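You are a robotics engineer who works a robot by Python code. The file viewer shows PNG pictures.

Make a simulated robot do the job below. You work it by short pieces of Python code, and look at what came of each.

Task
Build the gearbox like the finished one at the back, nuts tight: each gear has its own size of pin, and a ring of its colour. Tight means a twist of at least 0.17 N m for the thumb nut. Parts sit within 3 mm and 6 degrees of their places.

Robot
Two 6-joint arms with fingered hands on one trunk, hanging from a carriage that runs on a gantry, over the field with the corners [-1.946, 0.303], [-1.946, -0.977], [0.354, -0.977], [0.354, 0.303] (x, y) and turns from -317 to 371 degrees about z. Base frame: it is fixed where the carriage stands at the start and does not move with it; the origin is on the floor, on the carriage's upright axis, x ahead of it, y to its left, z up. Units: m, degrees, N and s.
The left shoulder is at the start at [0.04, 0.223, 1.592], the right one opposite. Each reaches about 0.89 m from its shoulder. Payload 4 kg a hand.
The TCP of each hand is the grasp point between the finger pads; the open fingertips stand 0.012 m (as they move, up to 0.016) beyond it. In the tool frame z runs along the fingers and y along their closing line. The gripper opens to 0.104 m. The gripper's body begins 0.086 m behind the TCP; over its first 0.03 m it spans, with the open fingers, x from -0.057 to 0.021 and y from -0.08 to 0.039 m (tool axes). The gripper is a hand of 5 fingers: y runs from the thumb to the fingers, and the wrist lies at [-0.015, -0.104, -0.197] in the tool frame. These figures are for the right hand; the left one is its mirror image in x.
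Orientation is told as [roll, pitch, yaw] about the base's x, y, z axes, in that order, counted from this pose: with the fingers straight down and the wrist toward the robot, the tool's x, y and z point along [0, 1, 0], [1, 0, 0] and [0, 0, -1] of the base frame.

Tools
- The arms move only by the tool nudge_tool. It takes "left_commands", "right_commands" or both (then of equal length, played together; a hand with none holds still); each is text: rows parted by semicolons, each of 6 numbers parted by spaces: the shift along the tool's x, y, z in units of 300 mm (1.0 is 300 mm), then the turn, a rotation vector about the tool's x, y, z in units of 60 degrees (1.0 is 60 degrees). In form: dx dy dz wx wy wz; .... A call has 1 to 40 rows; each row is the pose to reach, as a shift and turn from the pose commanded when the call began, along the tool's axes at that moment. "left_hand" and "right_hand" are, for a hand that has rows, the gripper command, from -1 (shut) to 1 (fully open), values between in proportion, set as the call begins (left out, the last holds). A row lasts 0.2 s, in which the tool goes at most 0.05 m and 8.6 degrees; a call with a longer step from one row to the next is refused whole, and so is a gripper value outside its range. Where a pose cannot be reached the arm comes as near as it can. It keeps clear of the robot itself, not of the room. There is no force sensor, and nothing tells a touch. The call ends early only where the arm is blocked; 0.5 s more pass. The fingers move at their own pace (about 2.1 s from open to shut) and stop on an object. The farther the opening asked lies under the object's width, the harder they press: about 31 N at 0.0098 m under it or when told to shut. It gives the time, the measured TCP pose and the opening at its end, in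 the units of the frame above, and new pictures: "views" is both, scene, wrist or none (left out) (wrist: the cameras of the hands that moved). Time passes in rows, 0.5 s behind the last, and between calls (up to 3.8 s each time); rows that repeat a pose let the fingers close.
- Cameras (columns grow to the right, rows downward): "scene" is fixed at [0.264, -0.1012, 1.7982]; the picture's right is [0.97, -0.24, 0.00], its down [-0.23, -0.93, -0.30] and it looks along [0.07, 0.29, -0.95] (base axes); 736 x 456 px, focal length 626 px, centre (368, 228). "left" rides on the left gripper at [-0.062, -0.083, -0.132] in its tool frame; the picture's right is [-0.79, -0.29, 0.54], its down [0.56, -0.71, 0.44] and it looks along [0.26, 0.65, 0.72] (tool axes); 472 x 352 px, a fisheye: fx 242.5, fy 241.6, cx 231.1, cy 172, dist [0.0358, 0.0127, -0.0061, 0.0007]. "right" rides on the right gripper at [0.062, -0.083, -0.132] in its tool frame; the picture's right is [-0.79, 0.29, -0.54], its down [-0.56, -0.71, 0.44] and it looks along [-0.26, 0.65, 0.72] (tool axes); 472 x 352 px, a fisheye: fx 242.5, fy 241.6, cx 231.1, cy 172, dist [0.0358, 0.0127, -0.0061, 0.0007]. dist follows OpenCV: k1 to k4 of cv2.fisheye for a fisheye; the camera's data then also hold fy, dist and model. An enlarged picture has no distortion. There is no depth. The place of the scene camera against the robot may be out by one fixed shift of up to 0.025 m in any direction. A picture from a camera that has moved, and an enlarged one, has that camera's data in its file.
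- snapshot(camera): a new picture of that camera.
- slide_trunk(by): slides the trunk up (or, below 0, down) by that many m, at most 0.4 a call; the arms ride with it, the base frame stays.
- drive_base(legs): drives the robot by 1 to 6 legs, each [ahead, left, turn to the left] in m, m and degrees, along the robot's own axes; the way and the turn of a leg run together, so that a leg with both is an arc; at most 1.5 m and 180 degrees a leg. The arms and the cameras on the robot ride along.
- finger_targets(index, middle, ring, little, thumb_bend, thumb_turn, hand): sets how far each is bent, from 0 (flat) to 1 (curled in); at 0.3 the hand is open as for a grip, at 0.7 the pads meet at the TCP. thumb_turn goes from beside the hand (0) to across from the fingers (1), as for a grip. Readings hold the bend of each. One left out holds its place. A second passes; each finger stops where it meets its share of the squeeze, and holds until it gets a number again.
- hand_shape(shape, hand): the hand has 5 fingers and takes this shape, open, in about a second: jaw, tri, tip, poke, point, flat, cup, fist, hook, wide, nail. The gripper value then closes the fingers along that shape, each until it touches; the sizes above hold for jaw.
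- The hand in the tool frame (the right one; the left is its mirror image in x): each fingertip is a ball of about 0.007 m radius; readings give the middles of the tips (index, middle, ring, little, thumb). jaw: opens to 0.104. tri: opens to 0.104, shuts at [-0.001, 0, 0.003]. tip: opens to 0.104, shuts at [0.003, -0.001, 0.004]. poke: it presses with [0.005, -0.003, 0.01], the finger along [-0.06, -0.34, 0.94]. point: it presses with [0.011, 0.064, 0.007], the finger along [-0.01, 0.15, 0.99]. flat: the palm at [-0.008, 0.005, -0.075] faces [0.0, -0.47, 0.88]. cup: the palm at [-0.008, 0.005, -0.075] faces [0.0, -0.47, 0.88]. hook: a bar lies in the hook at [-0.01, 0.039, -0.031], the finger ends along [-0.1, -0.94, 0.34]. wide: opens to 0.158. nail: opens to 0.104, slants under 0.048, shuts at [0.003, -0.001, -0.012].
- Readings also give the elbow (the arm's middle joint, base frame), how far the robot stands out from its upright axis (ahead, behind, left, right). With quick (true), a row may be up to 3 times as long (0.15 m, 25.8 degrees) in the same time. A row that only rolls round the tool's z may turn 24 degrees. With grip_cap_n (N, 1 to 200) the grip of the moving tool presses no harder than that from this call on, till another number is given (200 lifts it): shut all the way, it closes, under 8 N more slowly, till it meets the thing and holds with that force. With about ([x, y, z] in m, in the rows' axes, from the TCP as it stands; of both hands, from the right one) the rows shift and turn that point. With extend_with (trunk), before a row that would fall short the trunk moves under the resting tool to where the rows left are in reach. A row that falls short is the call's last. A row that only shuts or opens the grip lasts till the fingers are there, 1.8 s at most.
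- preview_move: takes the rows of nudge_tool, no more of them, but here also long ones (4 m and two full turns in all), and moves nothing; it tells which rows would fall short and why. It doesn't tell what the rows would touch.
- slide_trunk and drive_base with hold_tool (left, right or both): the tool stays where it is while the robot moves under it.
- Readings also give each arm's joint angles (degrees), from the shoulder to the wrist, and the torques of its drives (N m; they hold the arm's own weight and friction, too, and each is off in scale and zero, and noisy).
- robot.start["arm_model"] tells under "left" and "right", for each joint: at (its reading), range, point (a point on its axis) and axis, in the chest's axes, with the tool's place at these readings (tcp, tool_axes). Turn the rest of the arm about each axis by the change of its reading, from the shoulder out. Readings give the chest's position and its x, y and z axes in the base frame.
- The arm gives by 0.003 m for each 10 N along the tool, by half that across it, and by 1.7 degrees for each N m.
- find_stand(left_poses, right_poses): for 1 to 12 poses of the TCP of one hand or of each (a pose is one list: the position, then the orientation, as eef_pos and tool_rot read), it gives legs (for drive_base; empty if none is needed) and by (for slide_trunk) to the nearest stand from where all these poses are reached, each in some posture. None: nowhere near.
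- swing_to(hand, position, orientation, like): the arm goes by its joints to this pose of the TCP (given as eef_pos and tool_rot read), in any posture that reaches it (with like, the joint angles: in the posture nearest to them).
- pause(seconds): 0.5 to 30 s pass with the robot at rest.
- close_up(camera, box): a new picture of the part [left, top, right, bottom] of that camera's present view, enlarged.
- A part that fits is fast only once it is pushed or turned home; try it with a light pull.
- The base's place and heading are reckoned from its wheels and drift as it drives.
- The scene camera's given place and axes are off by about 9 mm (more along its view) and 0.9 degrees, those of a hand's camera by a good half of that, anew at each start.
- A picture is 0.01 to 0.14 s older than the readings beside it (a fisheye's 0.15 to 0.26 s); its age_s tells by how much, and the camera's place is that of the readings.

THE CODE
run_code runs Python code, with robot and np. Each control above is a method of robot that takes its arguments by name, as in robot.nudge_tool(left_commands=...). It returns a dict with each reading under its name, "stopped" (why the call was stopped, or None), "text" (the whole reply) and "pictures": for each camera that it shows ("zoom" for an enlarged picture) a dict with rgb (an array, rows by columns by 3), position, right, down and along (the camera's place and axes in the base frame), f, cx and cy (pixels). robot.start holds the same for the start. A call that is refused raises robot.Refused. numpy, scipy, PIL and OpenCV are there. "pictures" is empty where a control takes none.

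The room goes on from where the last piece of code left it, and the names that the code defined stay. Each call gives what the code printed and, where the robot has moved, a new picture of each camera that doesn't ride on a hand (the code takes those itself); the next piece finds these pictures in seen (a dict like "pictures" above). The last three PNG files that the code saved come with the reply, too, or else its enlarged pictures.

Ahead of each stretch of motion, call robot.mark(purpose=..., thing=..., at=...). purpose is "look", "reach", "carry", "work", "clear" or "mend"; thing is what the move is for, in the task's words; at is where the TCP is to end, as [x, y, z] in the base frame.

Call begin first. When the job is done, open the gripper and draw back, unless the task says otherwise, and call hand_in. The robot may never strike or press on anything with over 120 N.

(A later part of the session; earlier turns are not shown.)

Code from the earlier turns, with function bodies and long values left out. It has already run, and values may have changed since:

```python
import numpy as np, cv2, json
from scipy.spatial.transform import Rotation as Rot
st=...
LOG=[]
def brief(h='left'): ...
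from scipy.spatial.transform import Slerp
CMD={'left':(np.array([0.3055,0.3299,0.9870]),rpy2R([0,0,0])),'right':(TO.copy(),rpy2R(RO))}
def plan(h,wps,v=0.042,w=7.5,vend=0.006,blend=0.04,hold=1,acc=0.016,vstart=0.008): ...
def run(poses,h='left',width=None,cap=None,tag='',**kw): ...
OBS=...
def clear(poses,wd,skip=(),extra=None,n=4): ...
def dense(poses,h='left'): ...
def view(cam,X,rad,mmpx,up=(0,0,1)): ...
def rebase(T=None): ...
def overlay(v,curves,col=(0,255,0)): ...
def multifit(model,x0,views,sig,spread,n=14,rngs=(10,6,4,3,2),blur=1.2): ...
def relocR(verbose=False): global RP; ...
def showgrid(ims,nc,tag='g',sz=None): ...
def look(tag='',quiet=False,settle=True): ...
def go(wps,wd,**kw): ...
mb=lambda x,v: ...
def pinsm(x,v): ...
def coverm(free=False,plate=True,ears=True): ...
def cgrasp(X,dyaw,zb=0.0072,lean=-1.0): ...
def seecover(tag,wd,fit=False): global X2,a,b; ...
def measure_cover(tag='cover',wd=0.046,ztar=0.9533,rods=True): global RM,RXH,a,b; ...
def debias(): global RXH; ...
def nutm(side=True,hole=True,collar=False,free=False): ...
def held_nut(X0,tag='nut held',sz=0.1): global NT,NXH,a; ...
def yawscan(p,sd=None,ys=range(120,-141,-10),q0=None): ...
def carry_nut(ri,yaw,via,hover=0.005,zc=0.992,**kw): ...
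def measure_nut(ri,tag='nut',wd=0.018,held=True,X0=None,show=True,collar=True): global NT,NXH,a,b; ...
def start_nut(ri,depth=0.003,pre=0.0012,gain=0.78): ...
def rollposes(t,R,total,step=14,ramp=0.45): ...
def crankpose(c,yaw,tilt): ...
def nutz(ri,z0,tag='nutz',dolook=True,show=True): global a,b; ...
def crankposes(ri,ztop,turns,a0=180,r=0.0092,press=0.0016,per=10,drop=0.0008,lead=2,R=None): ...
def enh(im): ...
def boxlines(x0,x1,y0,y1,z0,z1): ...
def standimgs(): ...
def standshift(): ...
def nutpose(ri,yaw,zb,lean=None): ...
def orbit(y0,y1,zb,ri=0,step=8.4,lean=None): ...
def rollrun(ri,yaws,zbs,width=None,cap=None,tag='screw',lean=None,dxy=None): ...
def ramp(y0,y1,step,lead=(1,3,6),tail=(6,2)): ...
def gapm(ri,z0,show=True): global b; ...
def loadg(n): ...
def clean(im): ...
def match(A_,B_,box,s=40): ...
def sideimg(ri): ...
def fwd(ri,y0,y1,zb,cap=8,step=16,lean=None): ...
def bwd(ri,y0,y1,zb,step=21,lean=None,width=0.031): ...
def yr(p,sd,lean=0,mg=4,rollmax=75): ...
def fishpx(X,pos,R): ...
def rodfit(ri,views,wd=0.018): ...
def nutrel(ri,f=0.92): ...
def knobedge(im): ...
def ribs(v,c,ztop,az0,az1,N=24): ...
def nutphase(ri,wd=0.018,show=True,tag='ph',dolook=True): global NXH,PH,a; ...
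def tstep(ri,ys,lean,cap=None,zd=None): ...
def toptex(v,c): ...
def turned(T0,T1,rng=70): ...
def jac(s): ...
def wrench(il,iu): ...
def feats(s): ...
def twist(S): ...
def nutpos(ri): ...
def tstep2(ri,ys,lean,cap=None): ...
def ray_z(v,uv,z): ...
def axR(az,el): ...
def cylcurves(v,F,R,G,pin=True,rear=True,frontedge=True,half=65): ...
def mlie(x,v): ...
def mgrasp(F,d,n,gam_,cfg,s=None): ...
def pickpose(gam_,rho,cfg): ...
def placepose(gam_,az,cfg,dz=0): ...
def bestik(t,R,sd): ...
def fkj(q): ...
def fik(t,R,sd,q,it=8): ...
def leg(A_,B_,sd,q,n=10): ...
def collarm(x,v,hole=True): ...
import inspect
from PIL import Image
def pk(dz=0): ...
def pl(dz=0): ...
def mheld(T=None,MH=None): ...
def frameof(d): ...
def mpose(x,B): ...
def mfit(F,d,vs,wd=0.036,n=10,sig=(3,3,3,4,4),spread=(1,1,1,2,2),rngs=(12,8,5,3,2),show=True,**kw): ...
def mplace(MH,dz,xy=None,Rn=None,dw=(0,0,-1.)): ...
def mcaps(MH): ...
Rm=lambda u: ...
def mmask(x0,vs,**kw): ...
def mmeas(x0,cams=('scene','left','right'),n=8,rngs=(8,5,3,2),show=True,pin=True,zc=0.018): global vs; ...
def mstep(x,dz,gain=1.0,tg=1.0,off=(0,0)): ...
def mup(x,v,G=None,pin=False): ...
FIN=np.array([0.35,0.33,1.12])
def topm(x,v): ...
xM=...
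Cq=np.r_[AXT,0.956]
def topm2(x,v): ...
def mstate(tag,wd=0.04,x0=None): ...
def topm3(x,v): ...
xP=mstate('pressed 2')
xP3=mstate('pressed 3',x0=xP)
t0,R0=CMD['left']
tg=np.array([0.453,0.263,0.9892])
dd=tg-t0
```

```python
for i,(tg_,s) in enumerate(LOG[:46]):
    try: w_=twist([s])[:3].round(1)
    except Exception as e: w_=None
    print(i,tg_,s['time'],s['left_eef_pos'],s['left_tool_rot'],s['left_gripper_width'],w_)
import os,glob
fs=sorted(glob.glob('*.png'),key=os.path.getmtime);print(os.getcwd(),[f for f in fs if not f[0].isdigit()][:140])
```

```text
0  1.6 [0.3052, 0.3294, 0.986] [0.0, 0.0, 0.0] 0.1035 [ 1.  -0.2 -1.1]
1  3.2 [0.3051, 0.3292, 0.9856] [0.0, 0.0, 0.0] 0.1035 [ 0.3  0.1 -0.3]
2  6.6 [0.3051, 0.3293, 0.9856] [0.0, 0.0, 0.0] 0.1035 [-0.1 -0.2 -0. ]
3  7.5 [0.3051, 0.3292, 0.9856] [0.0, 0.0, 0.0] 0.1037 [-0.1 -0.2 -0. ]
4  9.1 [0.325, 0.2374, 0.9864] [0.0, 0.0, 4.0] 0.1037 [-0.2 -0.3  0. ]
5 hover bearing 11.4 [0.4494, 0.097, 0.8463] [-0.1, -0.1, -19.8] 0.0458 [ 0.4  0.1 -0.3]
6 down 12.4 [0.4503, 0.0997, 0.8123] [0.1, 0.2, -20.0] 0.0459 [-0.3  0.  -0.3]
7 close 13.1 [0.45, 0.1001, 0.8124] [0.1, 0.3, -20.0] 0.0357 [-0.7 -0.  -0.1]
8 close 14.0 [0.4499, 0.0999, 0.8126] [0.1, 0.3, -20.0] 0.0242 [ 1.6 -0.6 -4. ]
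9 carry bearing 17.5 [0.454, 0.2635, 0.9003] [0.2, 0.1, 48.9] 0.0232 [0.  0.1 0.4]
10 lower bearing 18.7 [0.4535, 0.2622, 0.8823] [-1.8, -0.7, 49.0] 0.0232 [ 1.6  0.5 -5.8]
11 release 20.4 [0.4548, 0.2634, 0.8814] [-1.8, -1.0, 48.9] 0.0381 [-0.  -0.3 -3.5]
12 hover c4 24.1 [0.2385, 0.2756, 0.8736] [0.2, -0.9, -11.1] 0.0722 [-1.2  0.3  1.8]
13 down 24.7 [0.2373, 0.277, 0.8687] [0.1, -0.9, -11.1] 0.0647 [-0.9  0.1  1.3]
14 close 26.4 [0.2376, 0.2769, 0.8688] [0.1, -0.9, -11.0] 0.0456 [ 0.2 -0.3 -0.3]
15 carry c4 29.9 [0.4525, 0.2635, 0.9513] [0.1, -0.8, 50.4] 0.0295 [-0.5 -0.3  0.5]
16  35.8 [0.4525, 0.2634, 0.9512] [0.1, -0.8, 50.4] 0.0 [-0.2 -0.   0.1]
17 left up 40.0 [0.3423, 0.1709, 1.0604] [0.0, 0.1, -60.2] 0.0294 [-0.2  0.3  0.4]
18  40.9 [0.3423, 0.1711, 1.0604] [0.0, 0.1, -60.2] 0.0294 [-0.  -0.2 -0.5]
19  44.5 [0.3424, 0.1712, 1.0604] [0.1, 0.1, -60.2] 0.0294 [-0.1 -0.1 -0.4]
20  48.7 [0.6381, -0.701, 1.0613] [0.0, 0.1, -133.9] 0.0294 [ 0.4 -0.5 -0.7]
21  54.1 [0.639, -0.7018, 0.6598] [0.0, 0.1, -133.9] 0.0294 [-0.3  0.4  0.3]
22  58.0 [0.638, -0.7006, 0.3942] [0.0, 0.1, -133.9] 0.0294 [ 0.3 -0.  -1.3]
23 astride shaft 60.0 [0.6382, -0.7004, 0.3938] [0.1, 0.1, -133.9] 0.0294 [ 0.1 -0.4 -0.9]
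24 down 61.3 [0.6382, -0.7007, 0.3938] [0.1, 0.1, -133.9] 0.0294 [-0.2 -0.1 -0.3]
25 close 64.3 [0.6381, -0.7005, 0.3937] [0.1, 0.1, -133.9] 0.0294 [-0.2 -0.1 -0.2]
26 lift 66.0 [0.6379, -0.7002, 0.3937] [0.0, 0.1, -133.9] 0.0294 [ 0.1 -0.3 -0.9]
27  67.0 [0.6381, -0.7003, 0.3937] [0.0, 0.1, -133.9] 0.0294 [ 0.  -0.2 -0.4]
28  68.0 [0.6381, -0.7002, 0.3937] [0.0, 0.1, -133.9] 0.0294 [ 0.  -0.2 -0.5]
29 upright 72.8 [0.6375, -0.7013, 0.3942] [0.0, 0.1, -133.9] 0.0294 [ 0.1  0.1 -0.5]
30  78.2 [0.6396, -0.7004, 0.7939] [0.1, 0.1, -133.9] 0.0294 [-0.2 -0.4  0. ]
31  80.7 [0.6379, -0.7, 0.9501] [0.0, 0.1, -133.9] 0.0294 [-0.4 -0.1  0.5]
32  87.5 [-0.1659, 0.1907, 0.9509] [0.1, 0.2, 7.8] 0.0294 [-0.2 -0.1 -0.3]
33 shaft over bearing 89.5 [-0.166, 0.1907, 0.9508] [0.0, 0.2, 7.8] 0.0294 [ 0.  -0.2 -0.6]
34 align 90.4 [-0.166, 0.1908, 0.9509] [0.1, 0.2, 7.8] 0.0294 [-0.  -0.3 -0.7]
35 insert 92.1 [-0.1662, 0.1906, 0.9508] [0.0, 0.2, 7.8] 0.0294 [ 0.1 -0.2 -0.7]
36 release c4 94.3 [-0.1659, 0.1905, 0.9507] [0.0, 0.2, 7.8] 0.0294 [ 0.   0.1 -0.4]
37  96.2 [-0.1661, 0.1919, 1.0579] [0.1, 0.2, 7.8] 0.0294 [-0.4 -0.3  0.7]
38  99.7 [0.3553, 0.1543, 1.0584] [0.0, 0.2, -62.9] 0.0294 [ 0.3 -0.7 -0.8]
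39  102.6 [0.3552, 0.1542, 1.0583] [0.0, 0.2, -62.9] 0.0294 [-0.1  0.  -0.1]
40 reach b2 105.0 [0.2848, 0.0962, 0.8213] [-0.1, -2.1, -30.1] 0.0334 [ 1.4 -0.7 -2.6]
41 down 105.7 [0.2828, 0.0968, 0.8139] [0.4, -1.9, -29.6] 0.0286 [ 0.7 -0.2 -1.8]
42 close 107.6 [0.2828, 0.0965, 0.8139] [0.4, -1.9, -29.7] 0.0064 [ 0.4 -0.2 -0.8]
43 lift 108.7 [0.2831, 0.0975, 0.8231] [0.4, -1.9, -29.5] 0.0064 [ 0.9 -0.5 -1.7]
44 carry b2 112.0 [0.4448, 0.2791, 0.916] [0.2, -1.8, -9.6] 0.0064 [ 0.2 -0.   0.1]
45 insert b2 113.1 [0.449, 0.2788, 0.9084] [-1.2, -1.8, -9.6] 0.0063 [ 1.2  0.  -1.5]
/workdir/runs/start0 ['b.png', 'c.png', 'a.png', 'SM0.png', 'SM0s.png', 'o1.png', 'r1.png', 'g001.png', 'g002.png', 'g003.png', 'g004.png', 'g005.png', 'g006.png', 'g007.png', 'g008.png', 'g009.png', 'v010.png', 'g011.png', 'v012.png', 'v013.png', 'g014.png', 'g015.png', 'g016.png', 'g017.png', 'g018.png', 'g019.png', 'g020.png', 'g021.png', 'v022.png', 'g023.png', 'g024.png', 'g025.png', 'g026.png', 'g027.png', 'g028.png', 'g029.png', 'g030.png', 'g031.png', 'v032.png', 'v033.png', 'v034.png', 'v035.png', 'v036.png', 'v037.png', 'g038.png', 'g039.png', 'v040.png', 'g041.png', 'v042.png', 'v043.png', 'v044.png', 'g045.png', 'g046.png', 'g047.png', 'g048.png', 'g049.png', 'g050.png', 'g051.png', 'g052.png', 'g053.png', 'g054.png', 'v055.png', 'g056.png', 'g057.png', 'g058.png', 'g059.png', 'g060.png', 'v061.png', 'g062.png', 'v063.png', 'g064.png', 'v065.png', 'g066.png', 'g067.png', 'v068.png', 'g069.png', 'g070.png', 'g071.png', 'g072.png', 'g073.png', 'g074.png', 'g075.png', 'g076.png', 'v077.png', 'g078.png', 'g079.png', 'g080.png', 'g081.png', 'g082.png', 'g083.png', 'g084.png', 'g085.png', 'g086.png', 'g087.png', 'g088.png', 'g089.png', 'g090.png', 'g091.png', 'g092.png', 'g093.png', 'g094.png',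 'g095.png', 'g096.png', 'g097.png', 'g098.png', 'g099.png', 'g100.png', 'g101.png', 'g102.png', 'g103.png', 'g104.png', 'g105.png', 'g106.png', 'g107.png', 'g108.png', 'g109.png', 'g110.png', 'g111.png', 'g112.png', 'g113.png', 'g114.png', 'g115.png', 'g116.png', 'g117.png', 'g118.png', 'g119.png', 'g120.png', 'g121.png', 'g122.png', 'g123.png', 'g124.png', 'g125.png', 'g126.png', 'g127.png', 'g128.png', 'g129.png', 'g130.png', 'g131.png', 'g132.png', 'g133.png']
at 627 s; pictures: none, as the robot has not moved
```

```python
from PIL import ImageDraw
names=[f for f in fs if f[0] in 'gv' and f[1:4].isdigit() and int(f[1:4])<=60]
def sheet(names,nc,w,h,fn):
    S=Image.new('RGB',(nc*w,((len(names)+nc-1)//nc)*h));D=ImageDraw.Draw(S)
    for i,f in enumerate(names):
        im=Image.open(f).convert('RGB');im.thumbnail((w,h));S.paste(im,((i%nc)*w,(i//nc)*h));D.text(((i%nc)*w+2,(i//nc)*h+2),f,fill=(0,255,255))
    S.save(fn)
sheet(names[:30],5,360,240,'/tmp/sheet1.png');sheet(names[30:],5,360,240,'/tmp/sheet2.png')
```

```text
at 627 s; pictures: sheet1.png, sheet2.png
```

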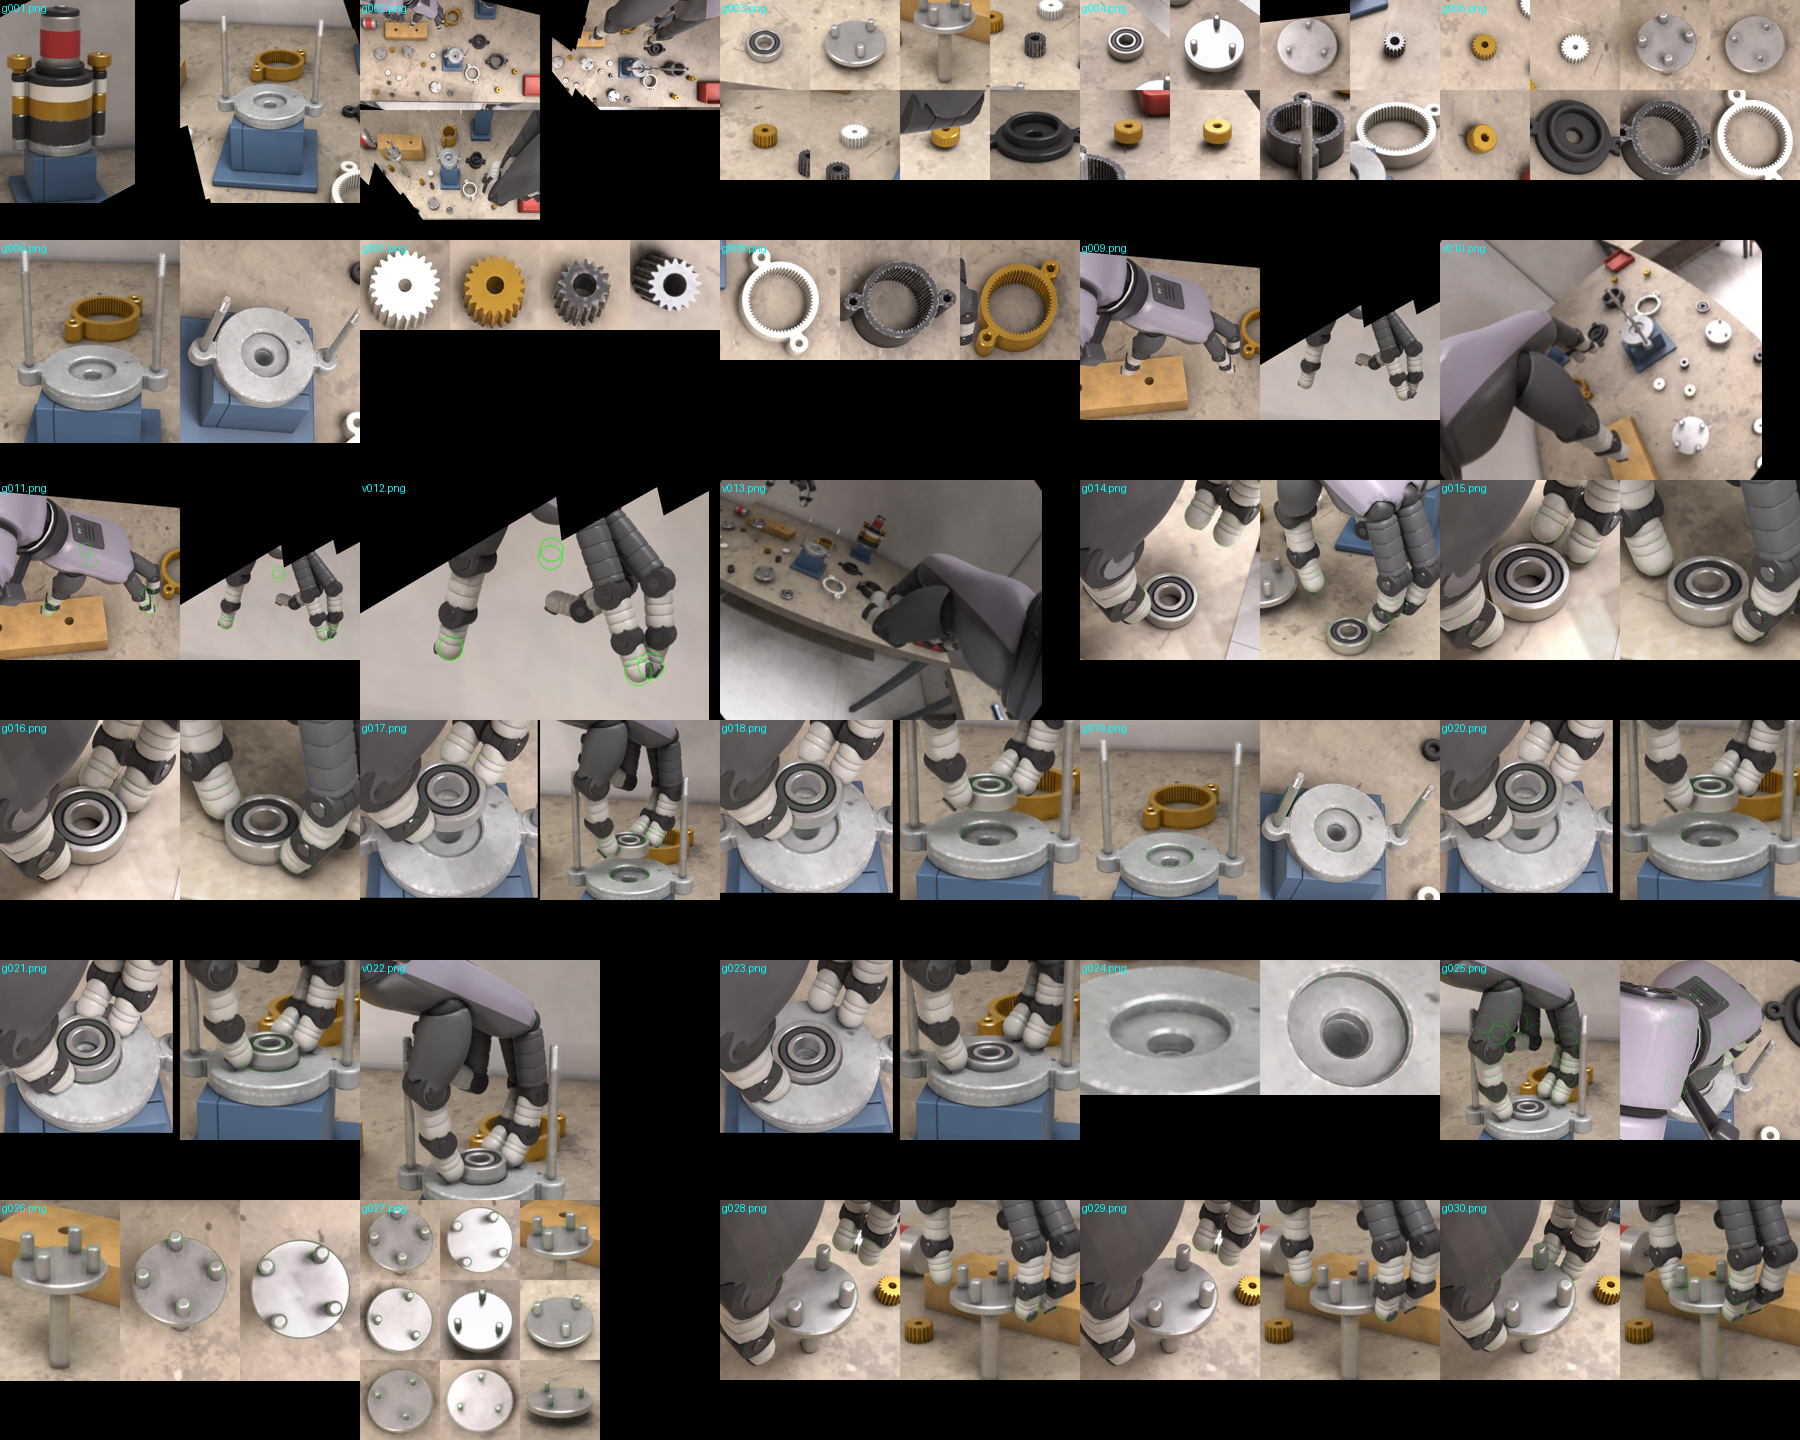

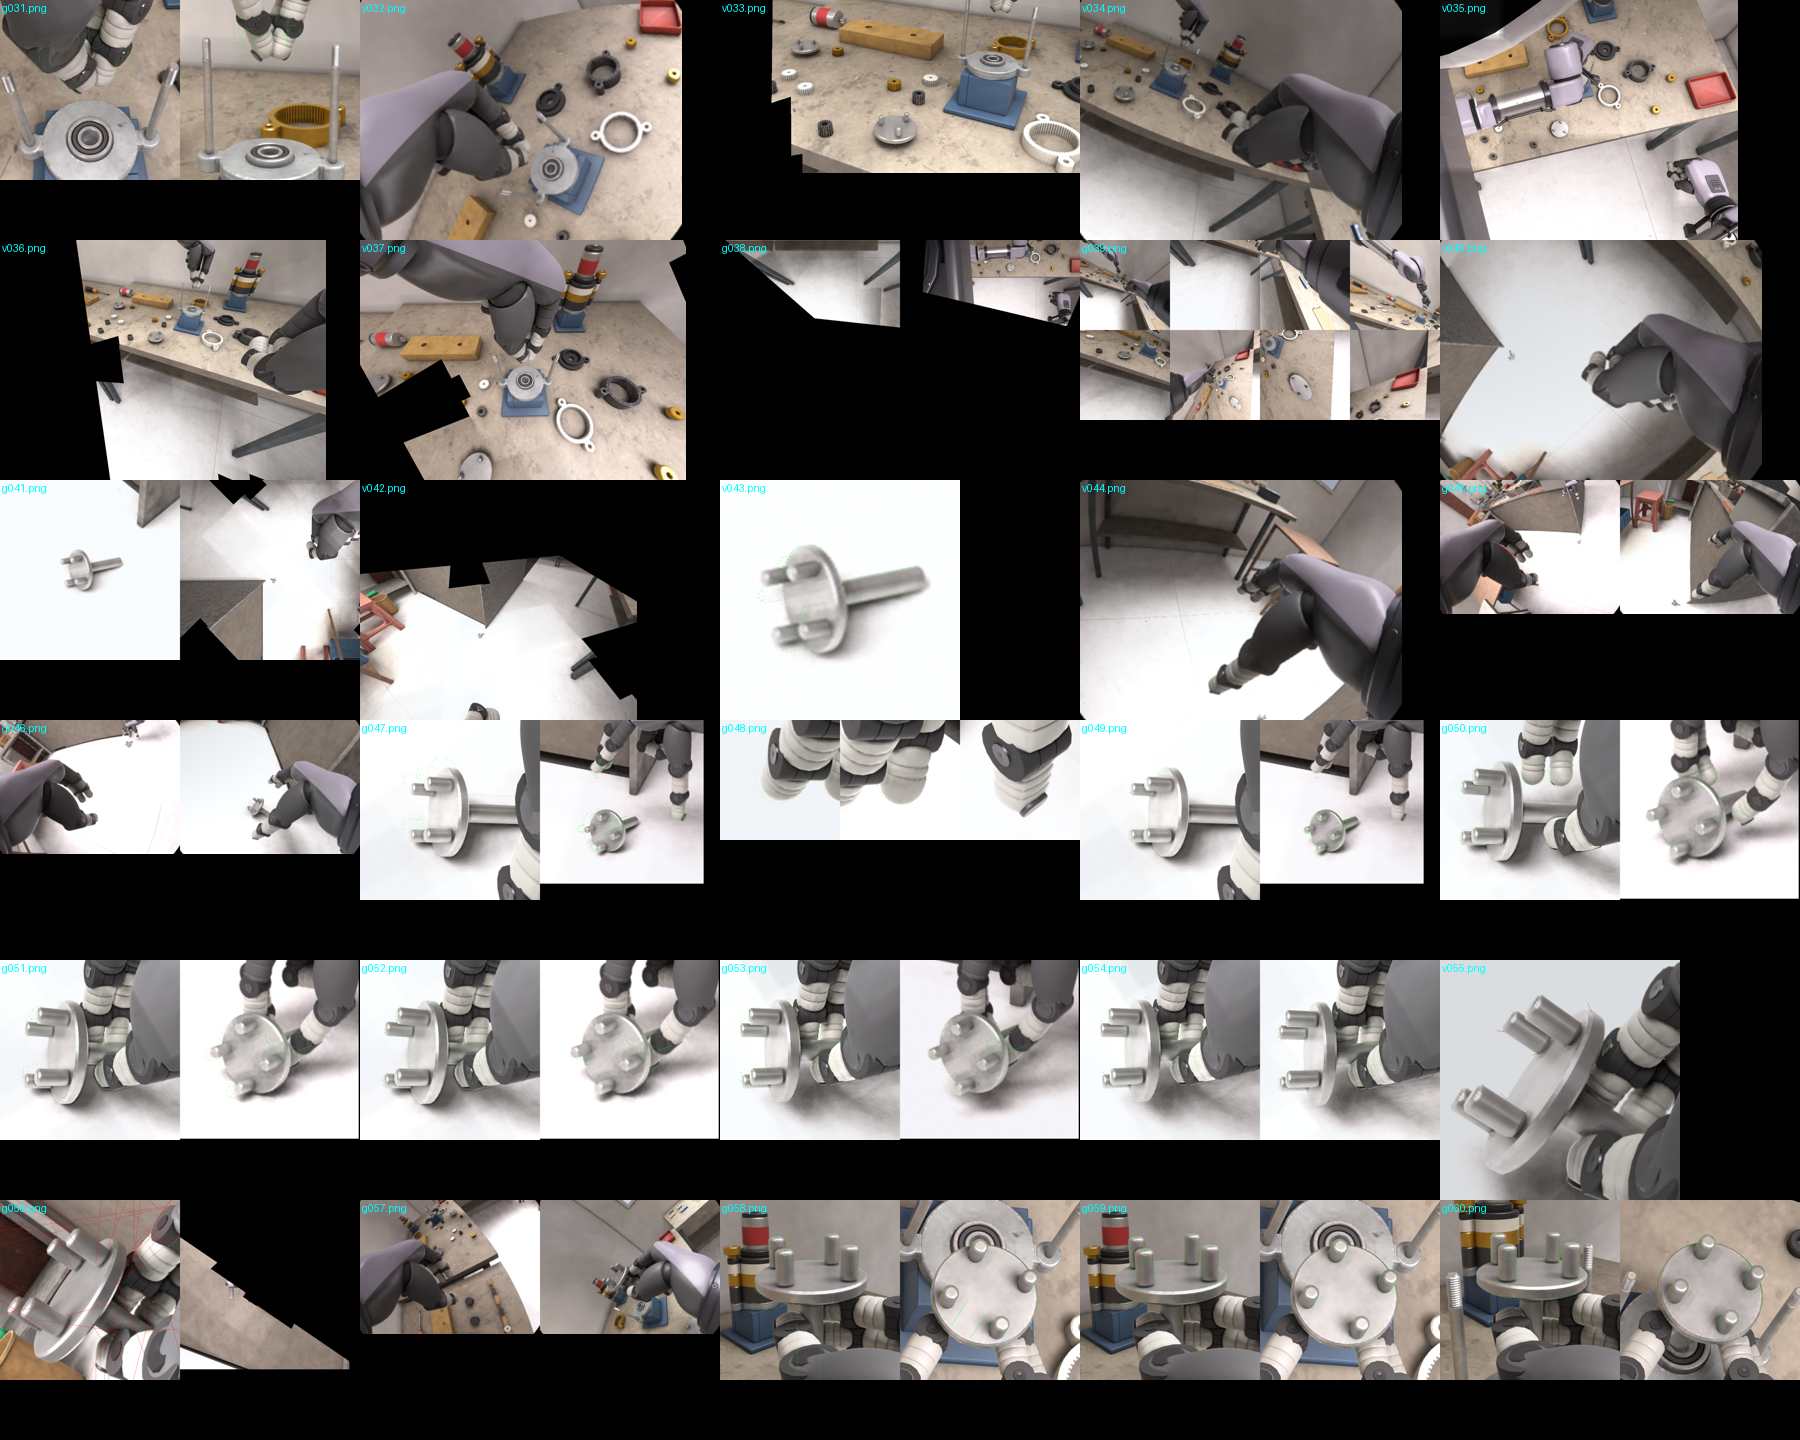

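View /workdir/runs/start0/g023.png

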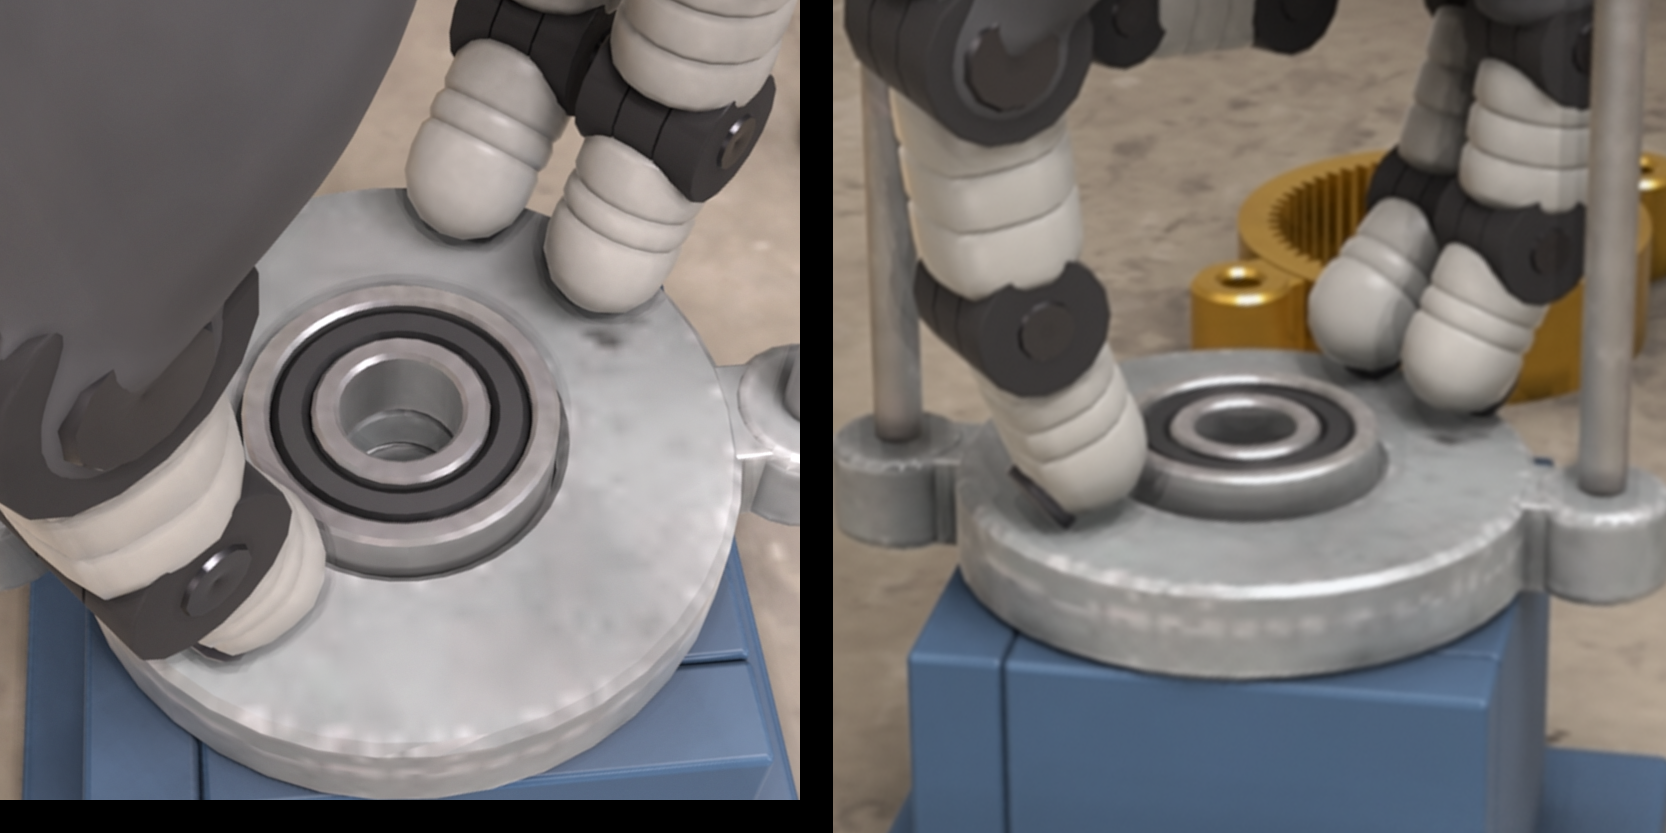

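```python
for f in ['g021.png','g023.png','g024.png']:
    im=Image.open(f);print(f,im.size);im.save('/tmp/old_'+f)
import glob
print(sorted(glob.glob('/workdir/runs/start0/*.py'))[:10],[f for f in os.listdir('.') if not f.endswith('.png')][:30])
```

```text
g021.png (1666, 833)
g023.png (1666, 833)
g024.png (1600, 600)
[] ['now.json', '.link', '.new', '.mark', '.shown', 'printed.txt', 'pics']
at 627 s; pictures: old_g021.png, old_g023.png, old_g024.png
```

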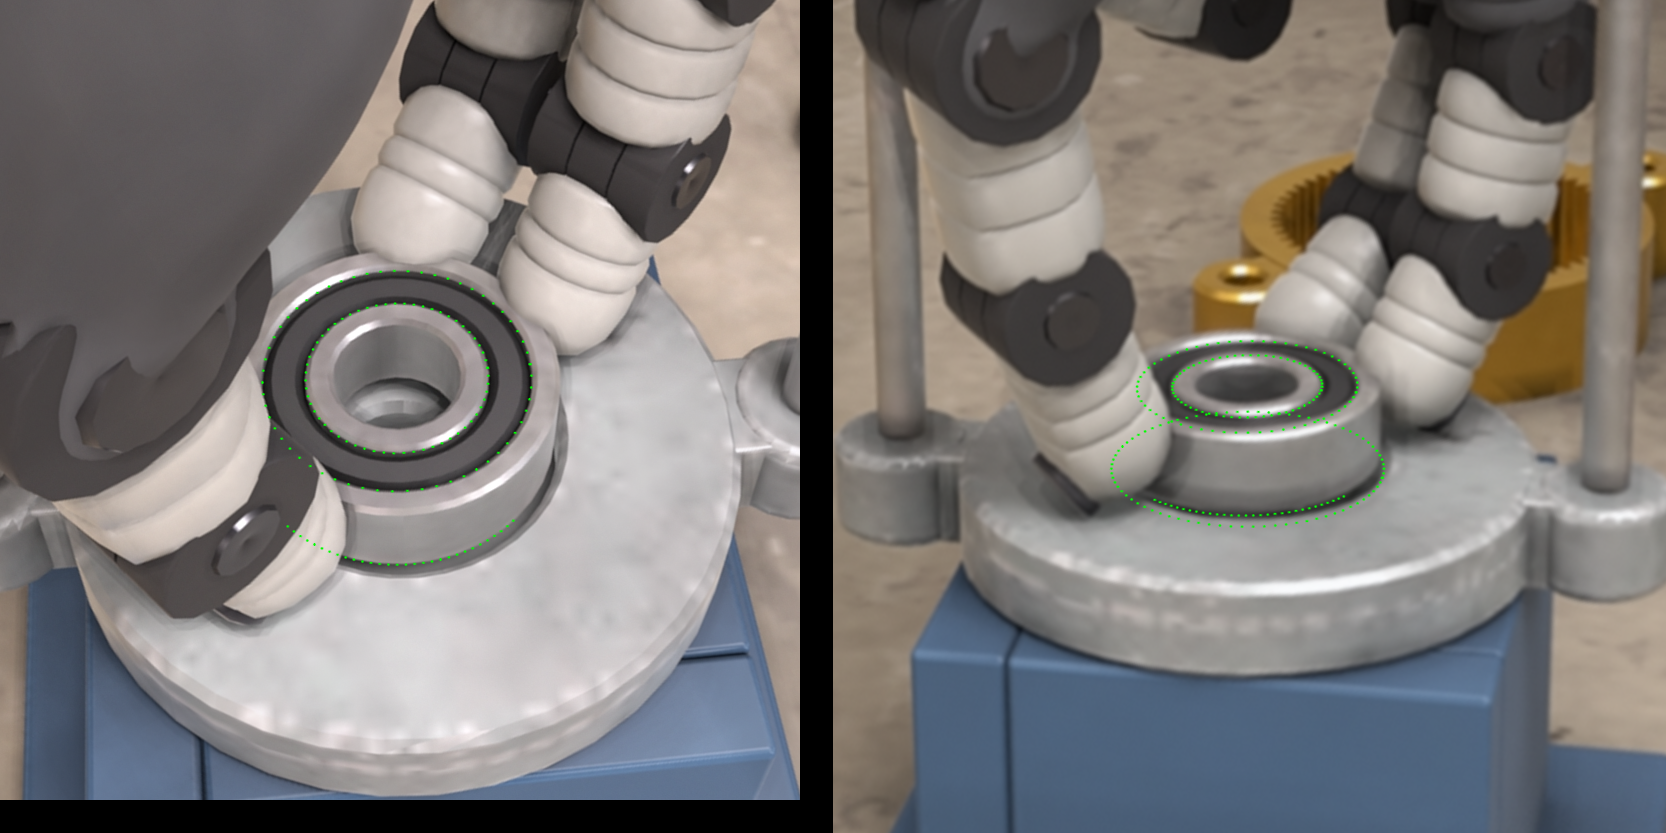

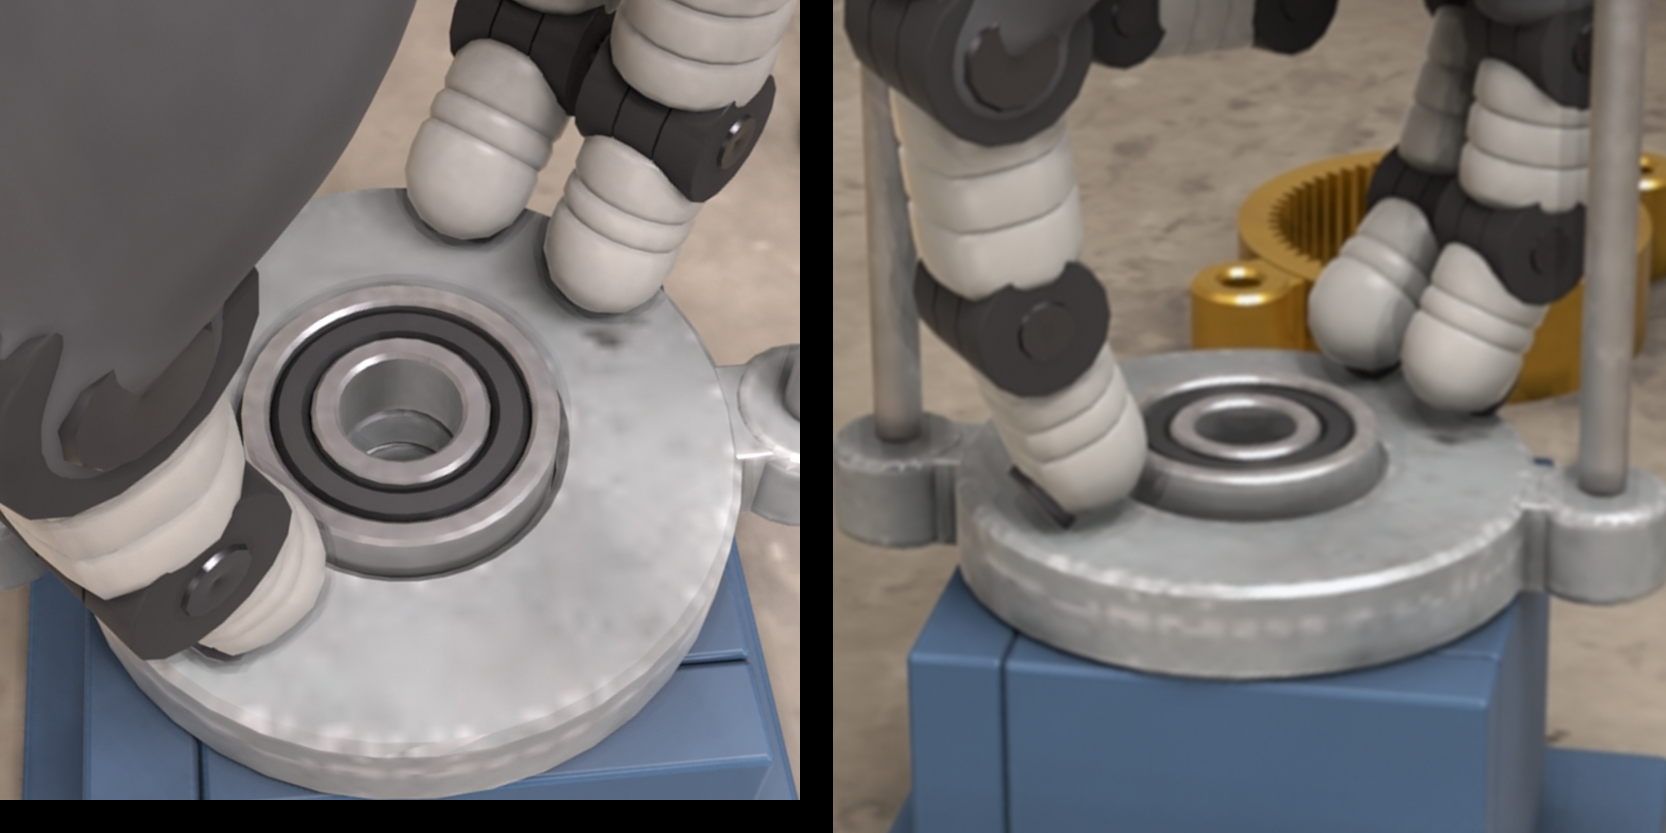

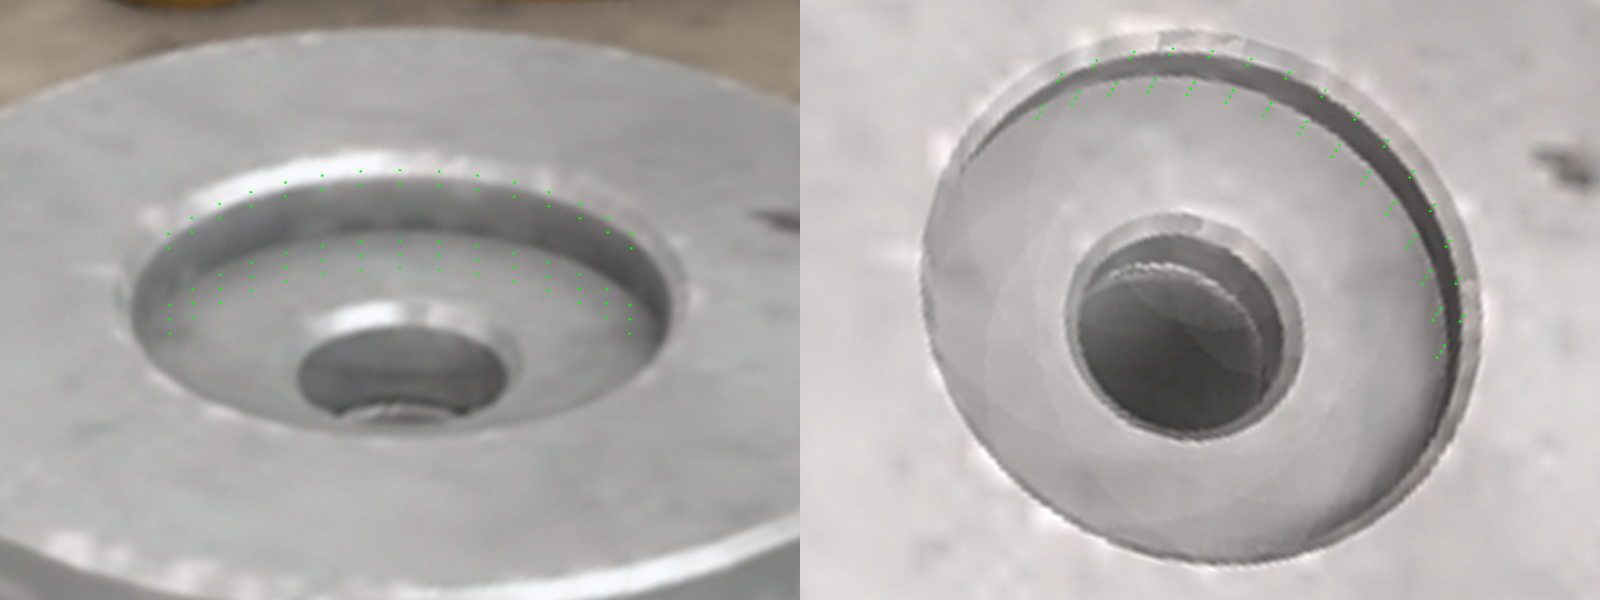

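```python
t0,R0=CMD['left'];tg=np.array([0.4527,0.263,0.9845])
run([((t0+tg)/2,R0),(tg,R0)],tag='ease pull')
robot.mark(purpose='clear',thing='motor',at=[float(x) for x in FIN])
run([(tg,R0)],width=0.07,tag='release motor')
xP5=mstate('released 2',wd=0.07,x0=xP3)
```

```text
ease pull rows 2 cmd [0.4527 0.263  0.9845] [-71.2  -0.3   7.8] read-cmd [2.1 1.9 1.9] [-0.06  0.08  0.03] w 0.0301 chest z 1.4685 t 627.7
release motor rows 1 cmd [0.4527 0.263  0.9845] [-71.2  -0.3   7.8] read-cmd [ 0.   1.1 -1.3] [0.04 0.1  0.03] w 0.07 chest z 1.4684 t 629.4
loc left 4 tiles 51 pts med 0.112 d [-0.6  -1.   -0.44] [ 0.008 -0.138  0.001] sd [0.18 0.21 0.21]
  tool(vis)-cmd [-0.6  -0.2  -0.55] [-0.01 -0.04  0.  ] vis-read [-0.7 -1.3  0.6]
[[-0.0089, 0.0423, 0.0039], [0.0101, 0.0414, 0.0034], [0.0259, -0.0065, -0.0553], [0.042, -0.0089, -0.0625], [0.0008, -0.0434, 0.0035]] 0.0693
wrench-before [ 0.55  0.2   0.45  0.   -0.01 -0.07] tool moved [-0.94 -0.25 -3.43]
  side cam moved [-0.2  0.2 -0.4]
multifit score 14.52 [452.9  260.87 940.09   1.2   -0.37  -0.57  23.07  -0.15   0.19]
cover [452.9  260.87 940.09] motor over cover 1.20 abs 941.29 offset [-0.37 -0.57] tilt [-0.15  0.19]
at 630 s; pictures: scene, g273.png
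```

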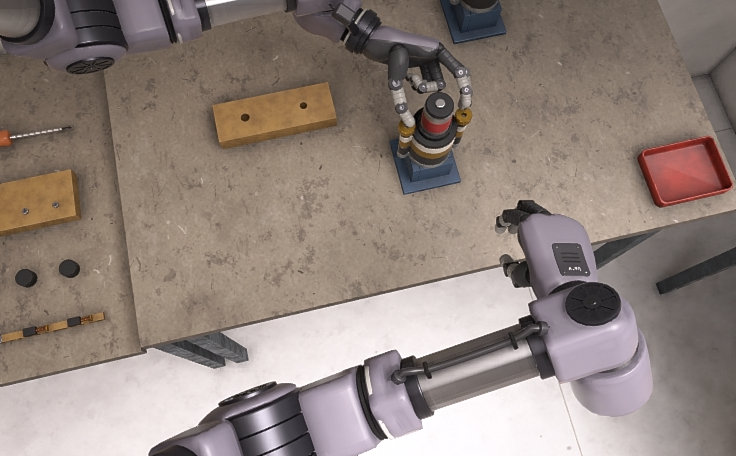

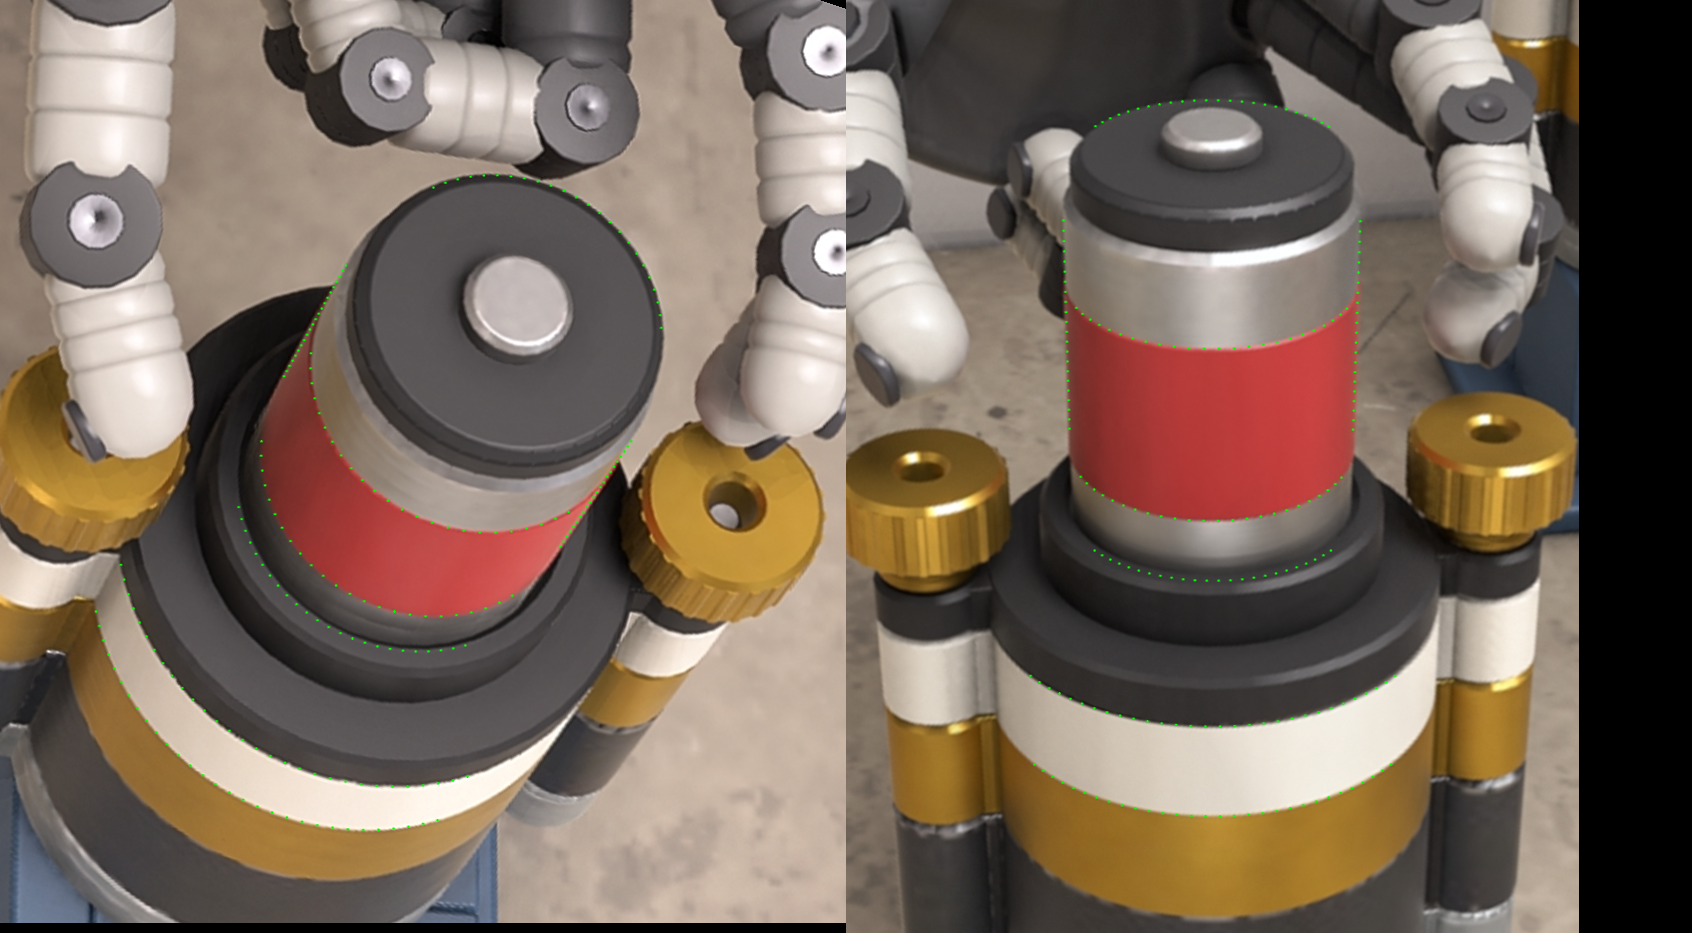

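```python
OBS['motor']=(0.4528,0.2603,0.0212,1.012)
rebase();t0,R0=CMD['left'];FIN=np.array([0.37,0.335,1.11])
robot.mark(purpose='clear',thing='motor',at=[float(x) for x in FIN])
Rf=Slerp([0,1],Rot.from_matrix([R0,pk()[1]]))(0.15).as_matrix()
wp=[(t0+[-0.002,0.035,0.06],R0),(FIN,Rf)]
clear(dense(plan('left',wp,blend=0.035)),0.104,n=5)
r=go(wp,0.07,width=0.104,cap=200,blend=0.035,tag='draw back',hold=0);brief()
look('end');relocR()
vF=[view('right',[0.453,0.26,0.915],(0.075,0.12),0.25),view('right',[0.612,0.521,0.915],(0.075,0.12),0.25),view('scene',[0.453,0.26,0.92],(0.085,0.10),0.21)]
showgrid([v['rgb'] for v in vF],3)
```

```text
clear: nutR 10.8(middle), rodR 20.2(middle), nutL 20.3(thumb), motor 20.8(ring), collar 24.8(ring)
ik: err 0.0000 margin 42.8 maxstep 6.3 min|j6| 46 end [ -7.  50. 101. 117. -46. -10.]
clear: nutR 10.1(middle), motor 11.7(index), rodR 16.4(middle), nutL 19.7(thumb)
draw back rows 8 cmd [0.37  0.335 1.11 ] [-61.9 -10.4  -4. ] read-cmd [-0.2  0.5 -0.2] [ 0.02  0.26 -0.06] w 0.0979 chest z 1.4684 t 632.0
left pos [0.3698 0.3355 1.1098] rot [-61.9, -10.1, -4.1] w 0.0979 q [-6.2, 49.6, 0.0, 100.6, 117.1, -46.5, -9.5] chest [-0.0826, 0.0317, 1.4684] t 632.0
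loc left 3 tiles 67 pts med 0.085 d [ 0.16 -1.38  0.41] [ 0.059 -0.014  0.027] sd [0.17 0.32 0.42]
  tool(vis)-cmd [ 0.75 -0.5   0.22] [-0.01  0.23 -0.02] vis-read [ 0.5 -1.   0.4]
  side cam moved [-0.  0. -0.]
at 655 s; pictures: scene, g274.png
```

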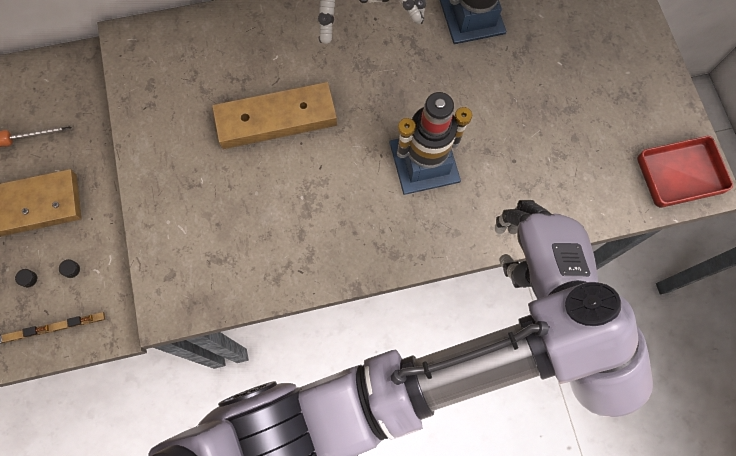

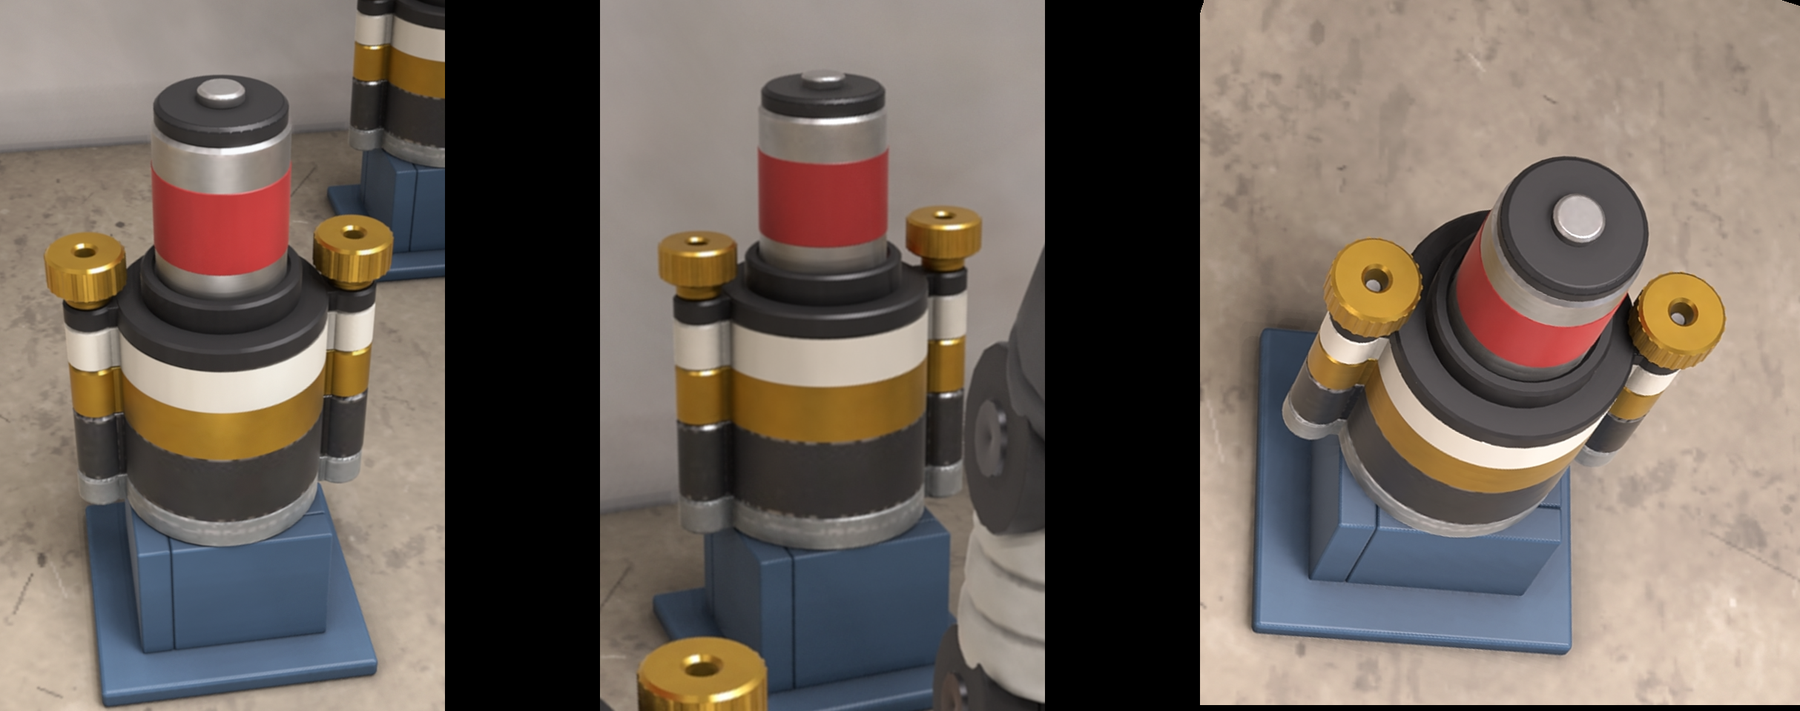

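```python
relocR()
v3=[view('scene',Cq+[0,0,0.005],(0.065,0.06),0.14),view('right',Cq,(0.06,0.07),0.16)]
xE=multifit(topm3,xP5,v3,[2,2,2,3,1,1,0.1,2,2],[0.3,0.3,0.3,0.8,0.2,0.2,0,0.5,0.5],n=10,rngs=(6,4,3,2))
showgrid([overlay(v,topm3(xE,v)) for v in v3],2)
vO=[v3[1]];vM=[view('right',[0.612,0.521,0.956],(0.06,0.07),0.16)]
xO=multifit(topm,[452.8,260.0,940.7,0.9,0,0,23],vO,[2,0.3,2,3,0.3,0.05,0.3],[0.3,0,0.3,0.5,0,0,0],n=8,rngs=(6,4,2))
xM=multifit(topm,xM,vM,[5,5,3,3,0.3,0.05,0.1],[0.3,0.3,0.3,0.5,0,0,0],n=8,rngs=(6,4,2))
print('motor over cover: mine %.2f model %.2f'%(xO[3],xM[3]))
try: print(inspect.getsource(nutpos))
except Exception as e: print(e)
for ri in(0,1):
    try: print(nutpos(ri))
    except Exception as e: print('nutpos',e)
s_=robot.snapshot(camera='scene');print({k:s_[k] for k in s_ if k in('time','left_gripper_width','right_gripper_width')})
```

```text
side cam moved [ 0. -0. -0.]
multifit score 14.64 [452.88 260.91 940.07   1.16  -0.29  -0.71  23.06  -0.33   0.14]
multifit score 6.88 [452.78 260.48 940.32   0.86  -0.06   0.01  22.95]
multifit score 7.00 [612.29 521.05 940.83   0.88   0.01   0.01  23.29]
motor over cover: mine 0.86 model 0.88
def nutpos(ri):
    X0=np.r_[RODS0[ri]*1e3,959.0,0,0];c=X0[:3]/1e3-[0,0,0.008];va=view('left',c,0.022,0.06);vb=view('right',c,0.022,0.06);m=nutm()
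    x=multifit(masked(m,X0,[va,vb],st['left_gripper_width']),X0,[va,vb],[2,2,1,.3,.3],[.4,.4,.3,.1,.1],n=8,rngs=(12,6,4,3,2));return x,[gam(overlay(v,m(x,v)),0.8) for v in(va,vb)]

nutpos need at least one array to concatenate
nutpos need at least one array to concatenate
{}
at 676 s; pictures: g275.png
```

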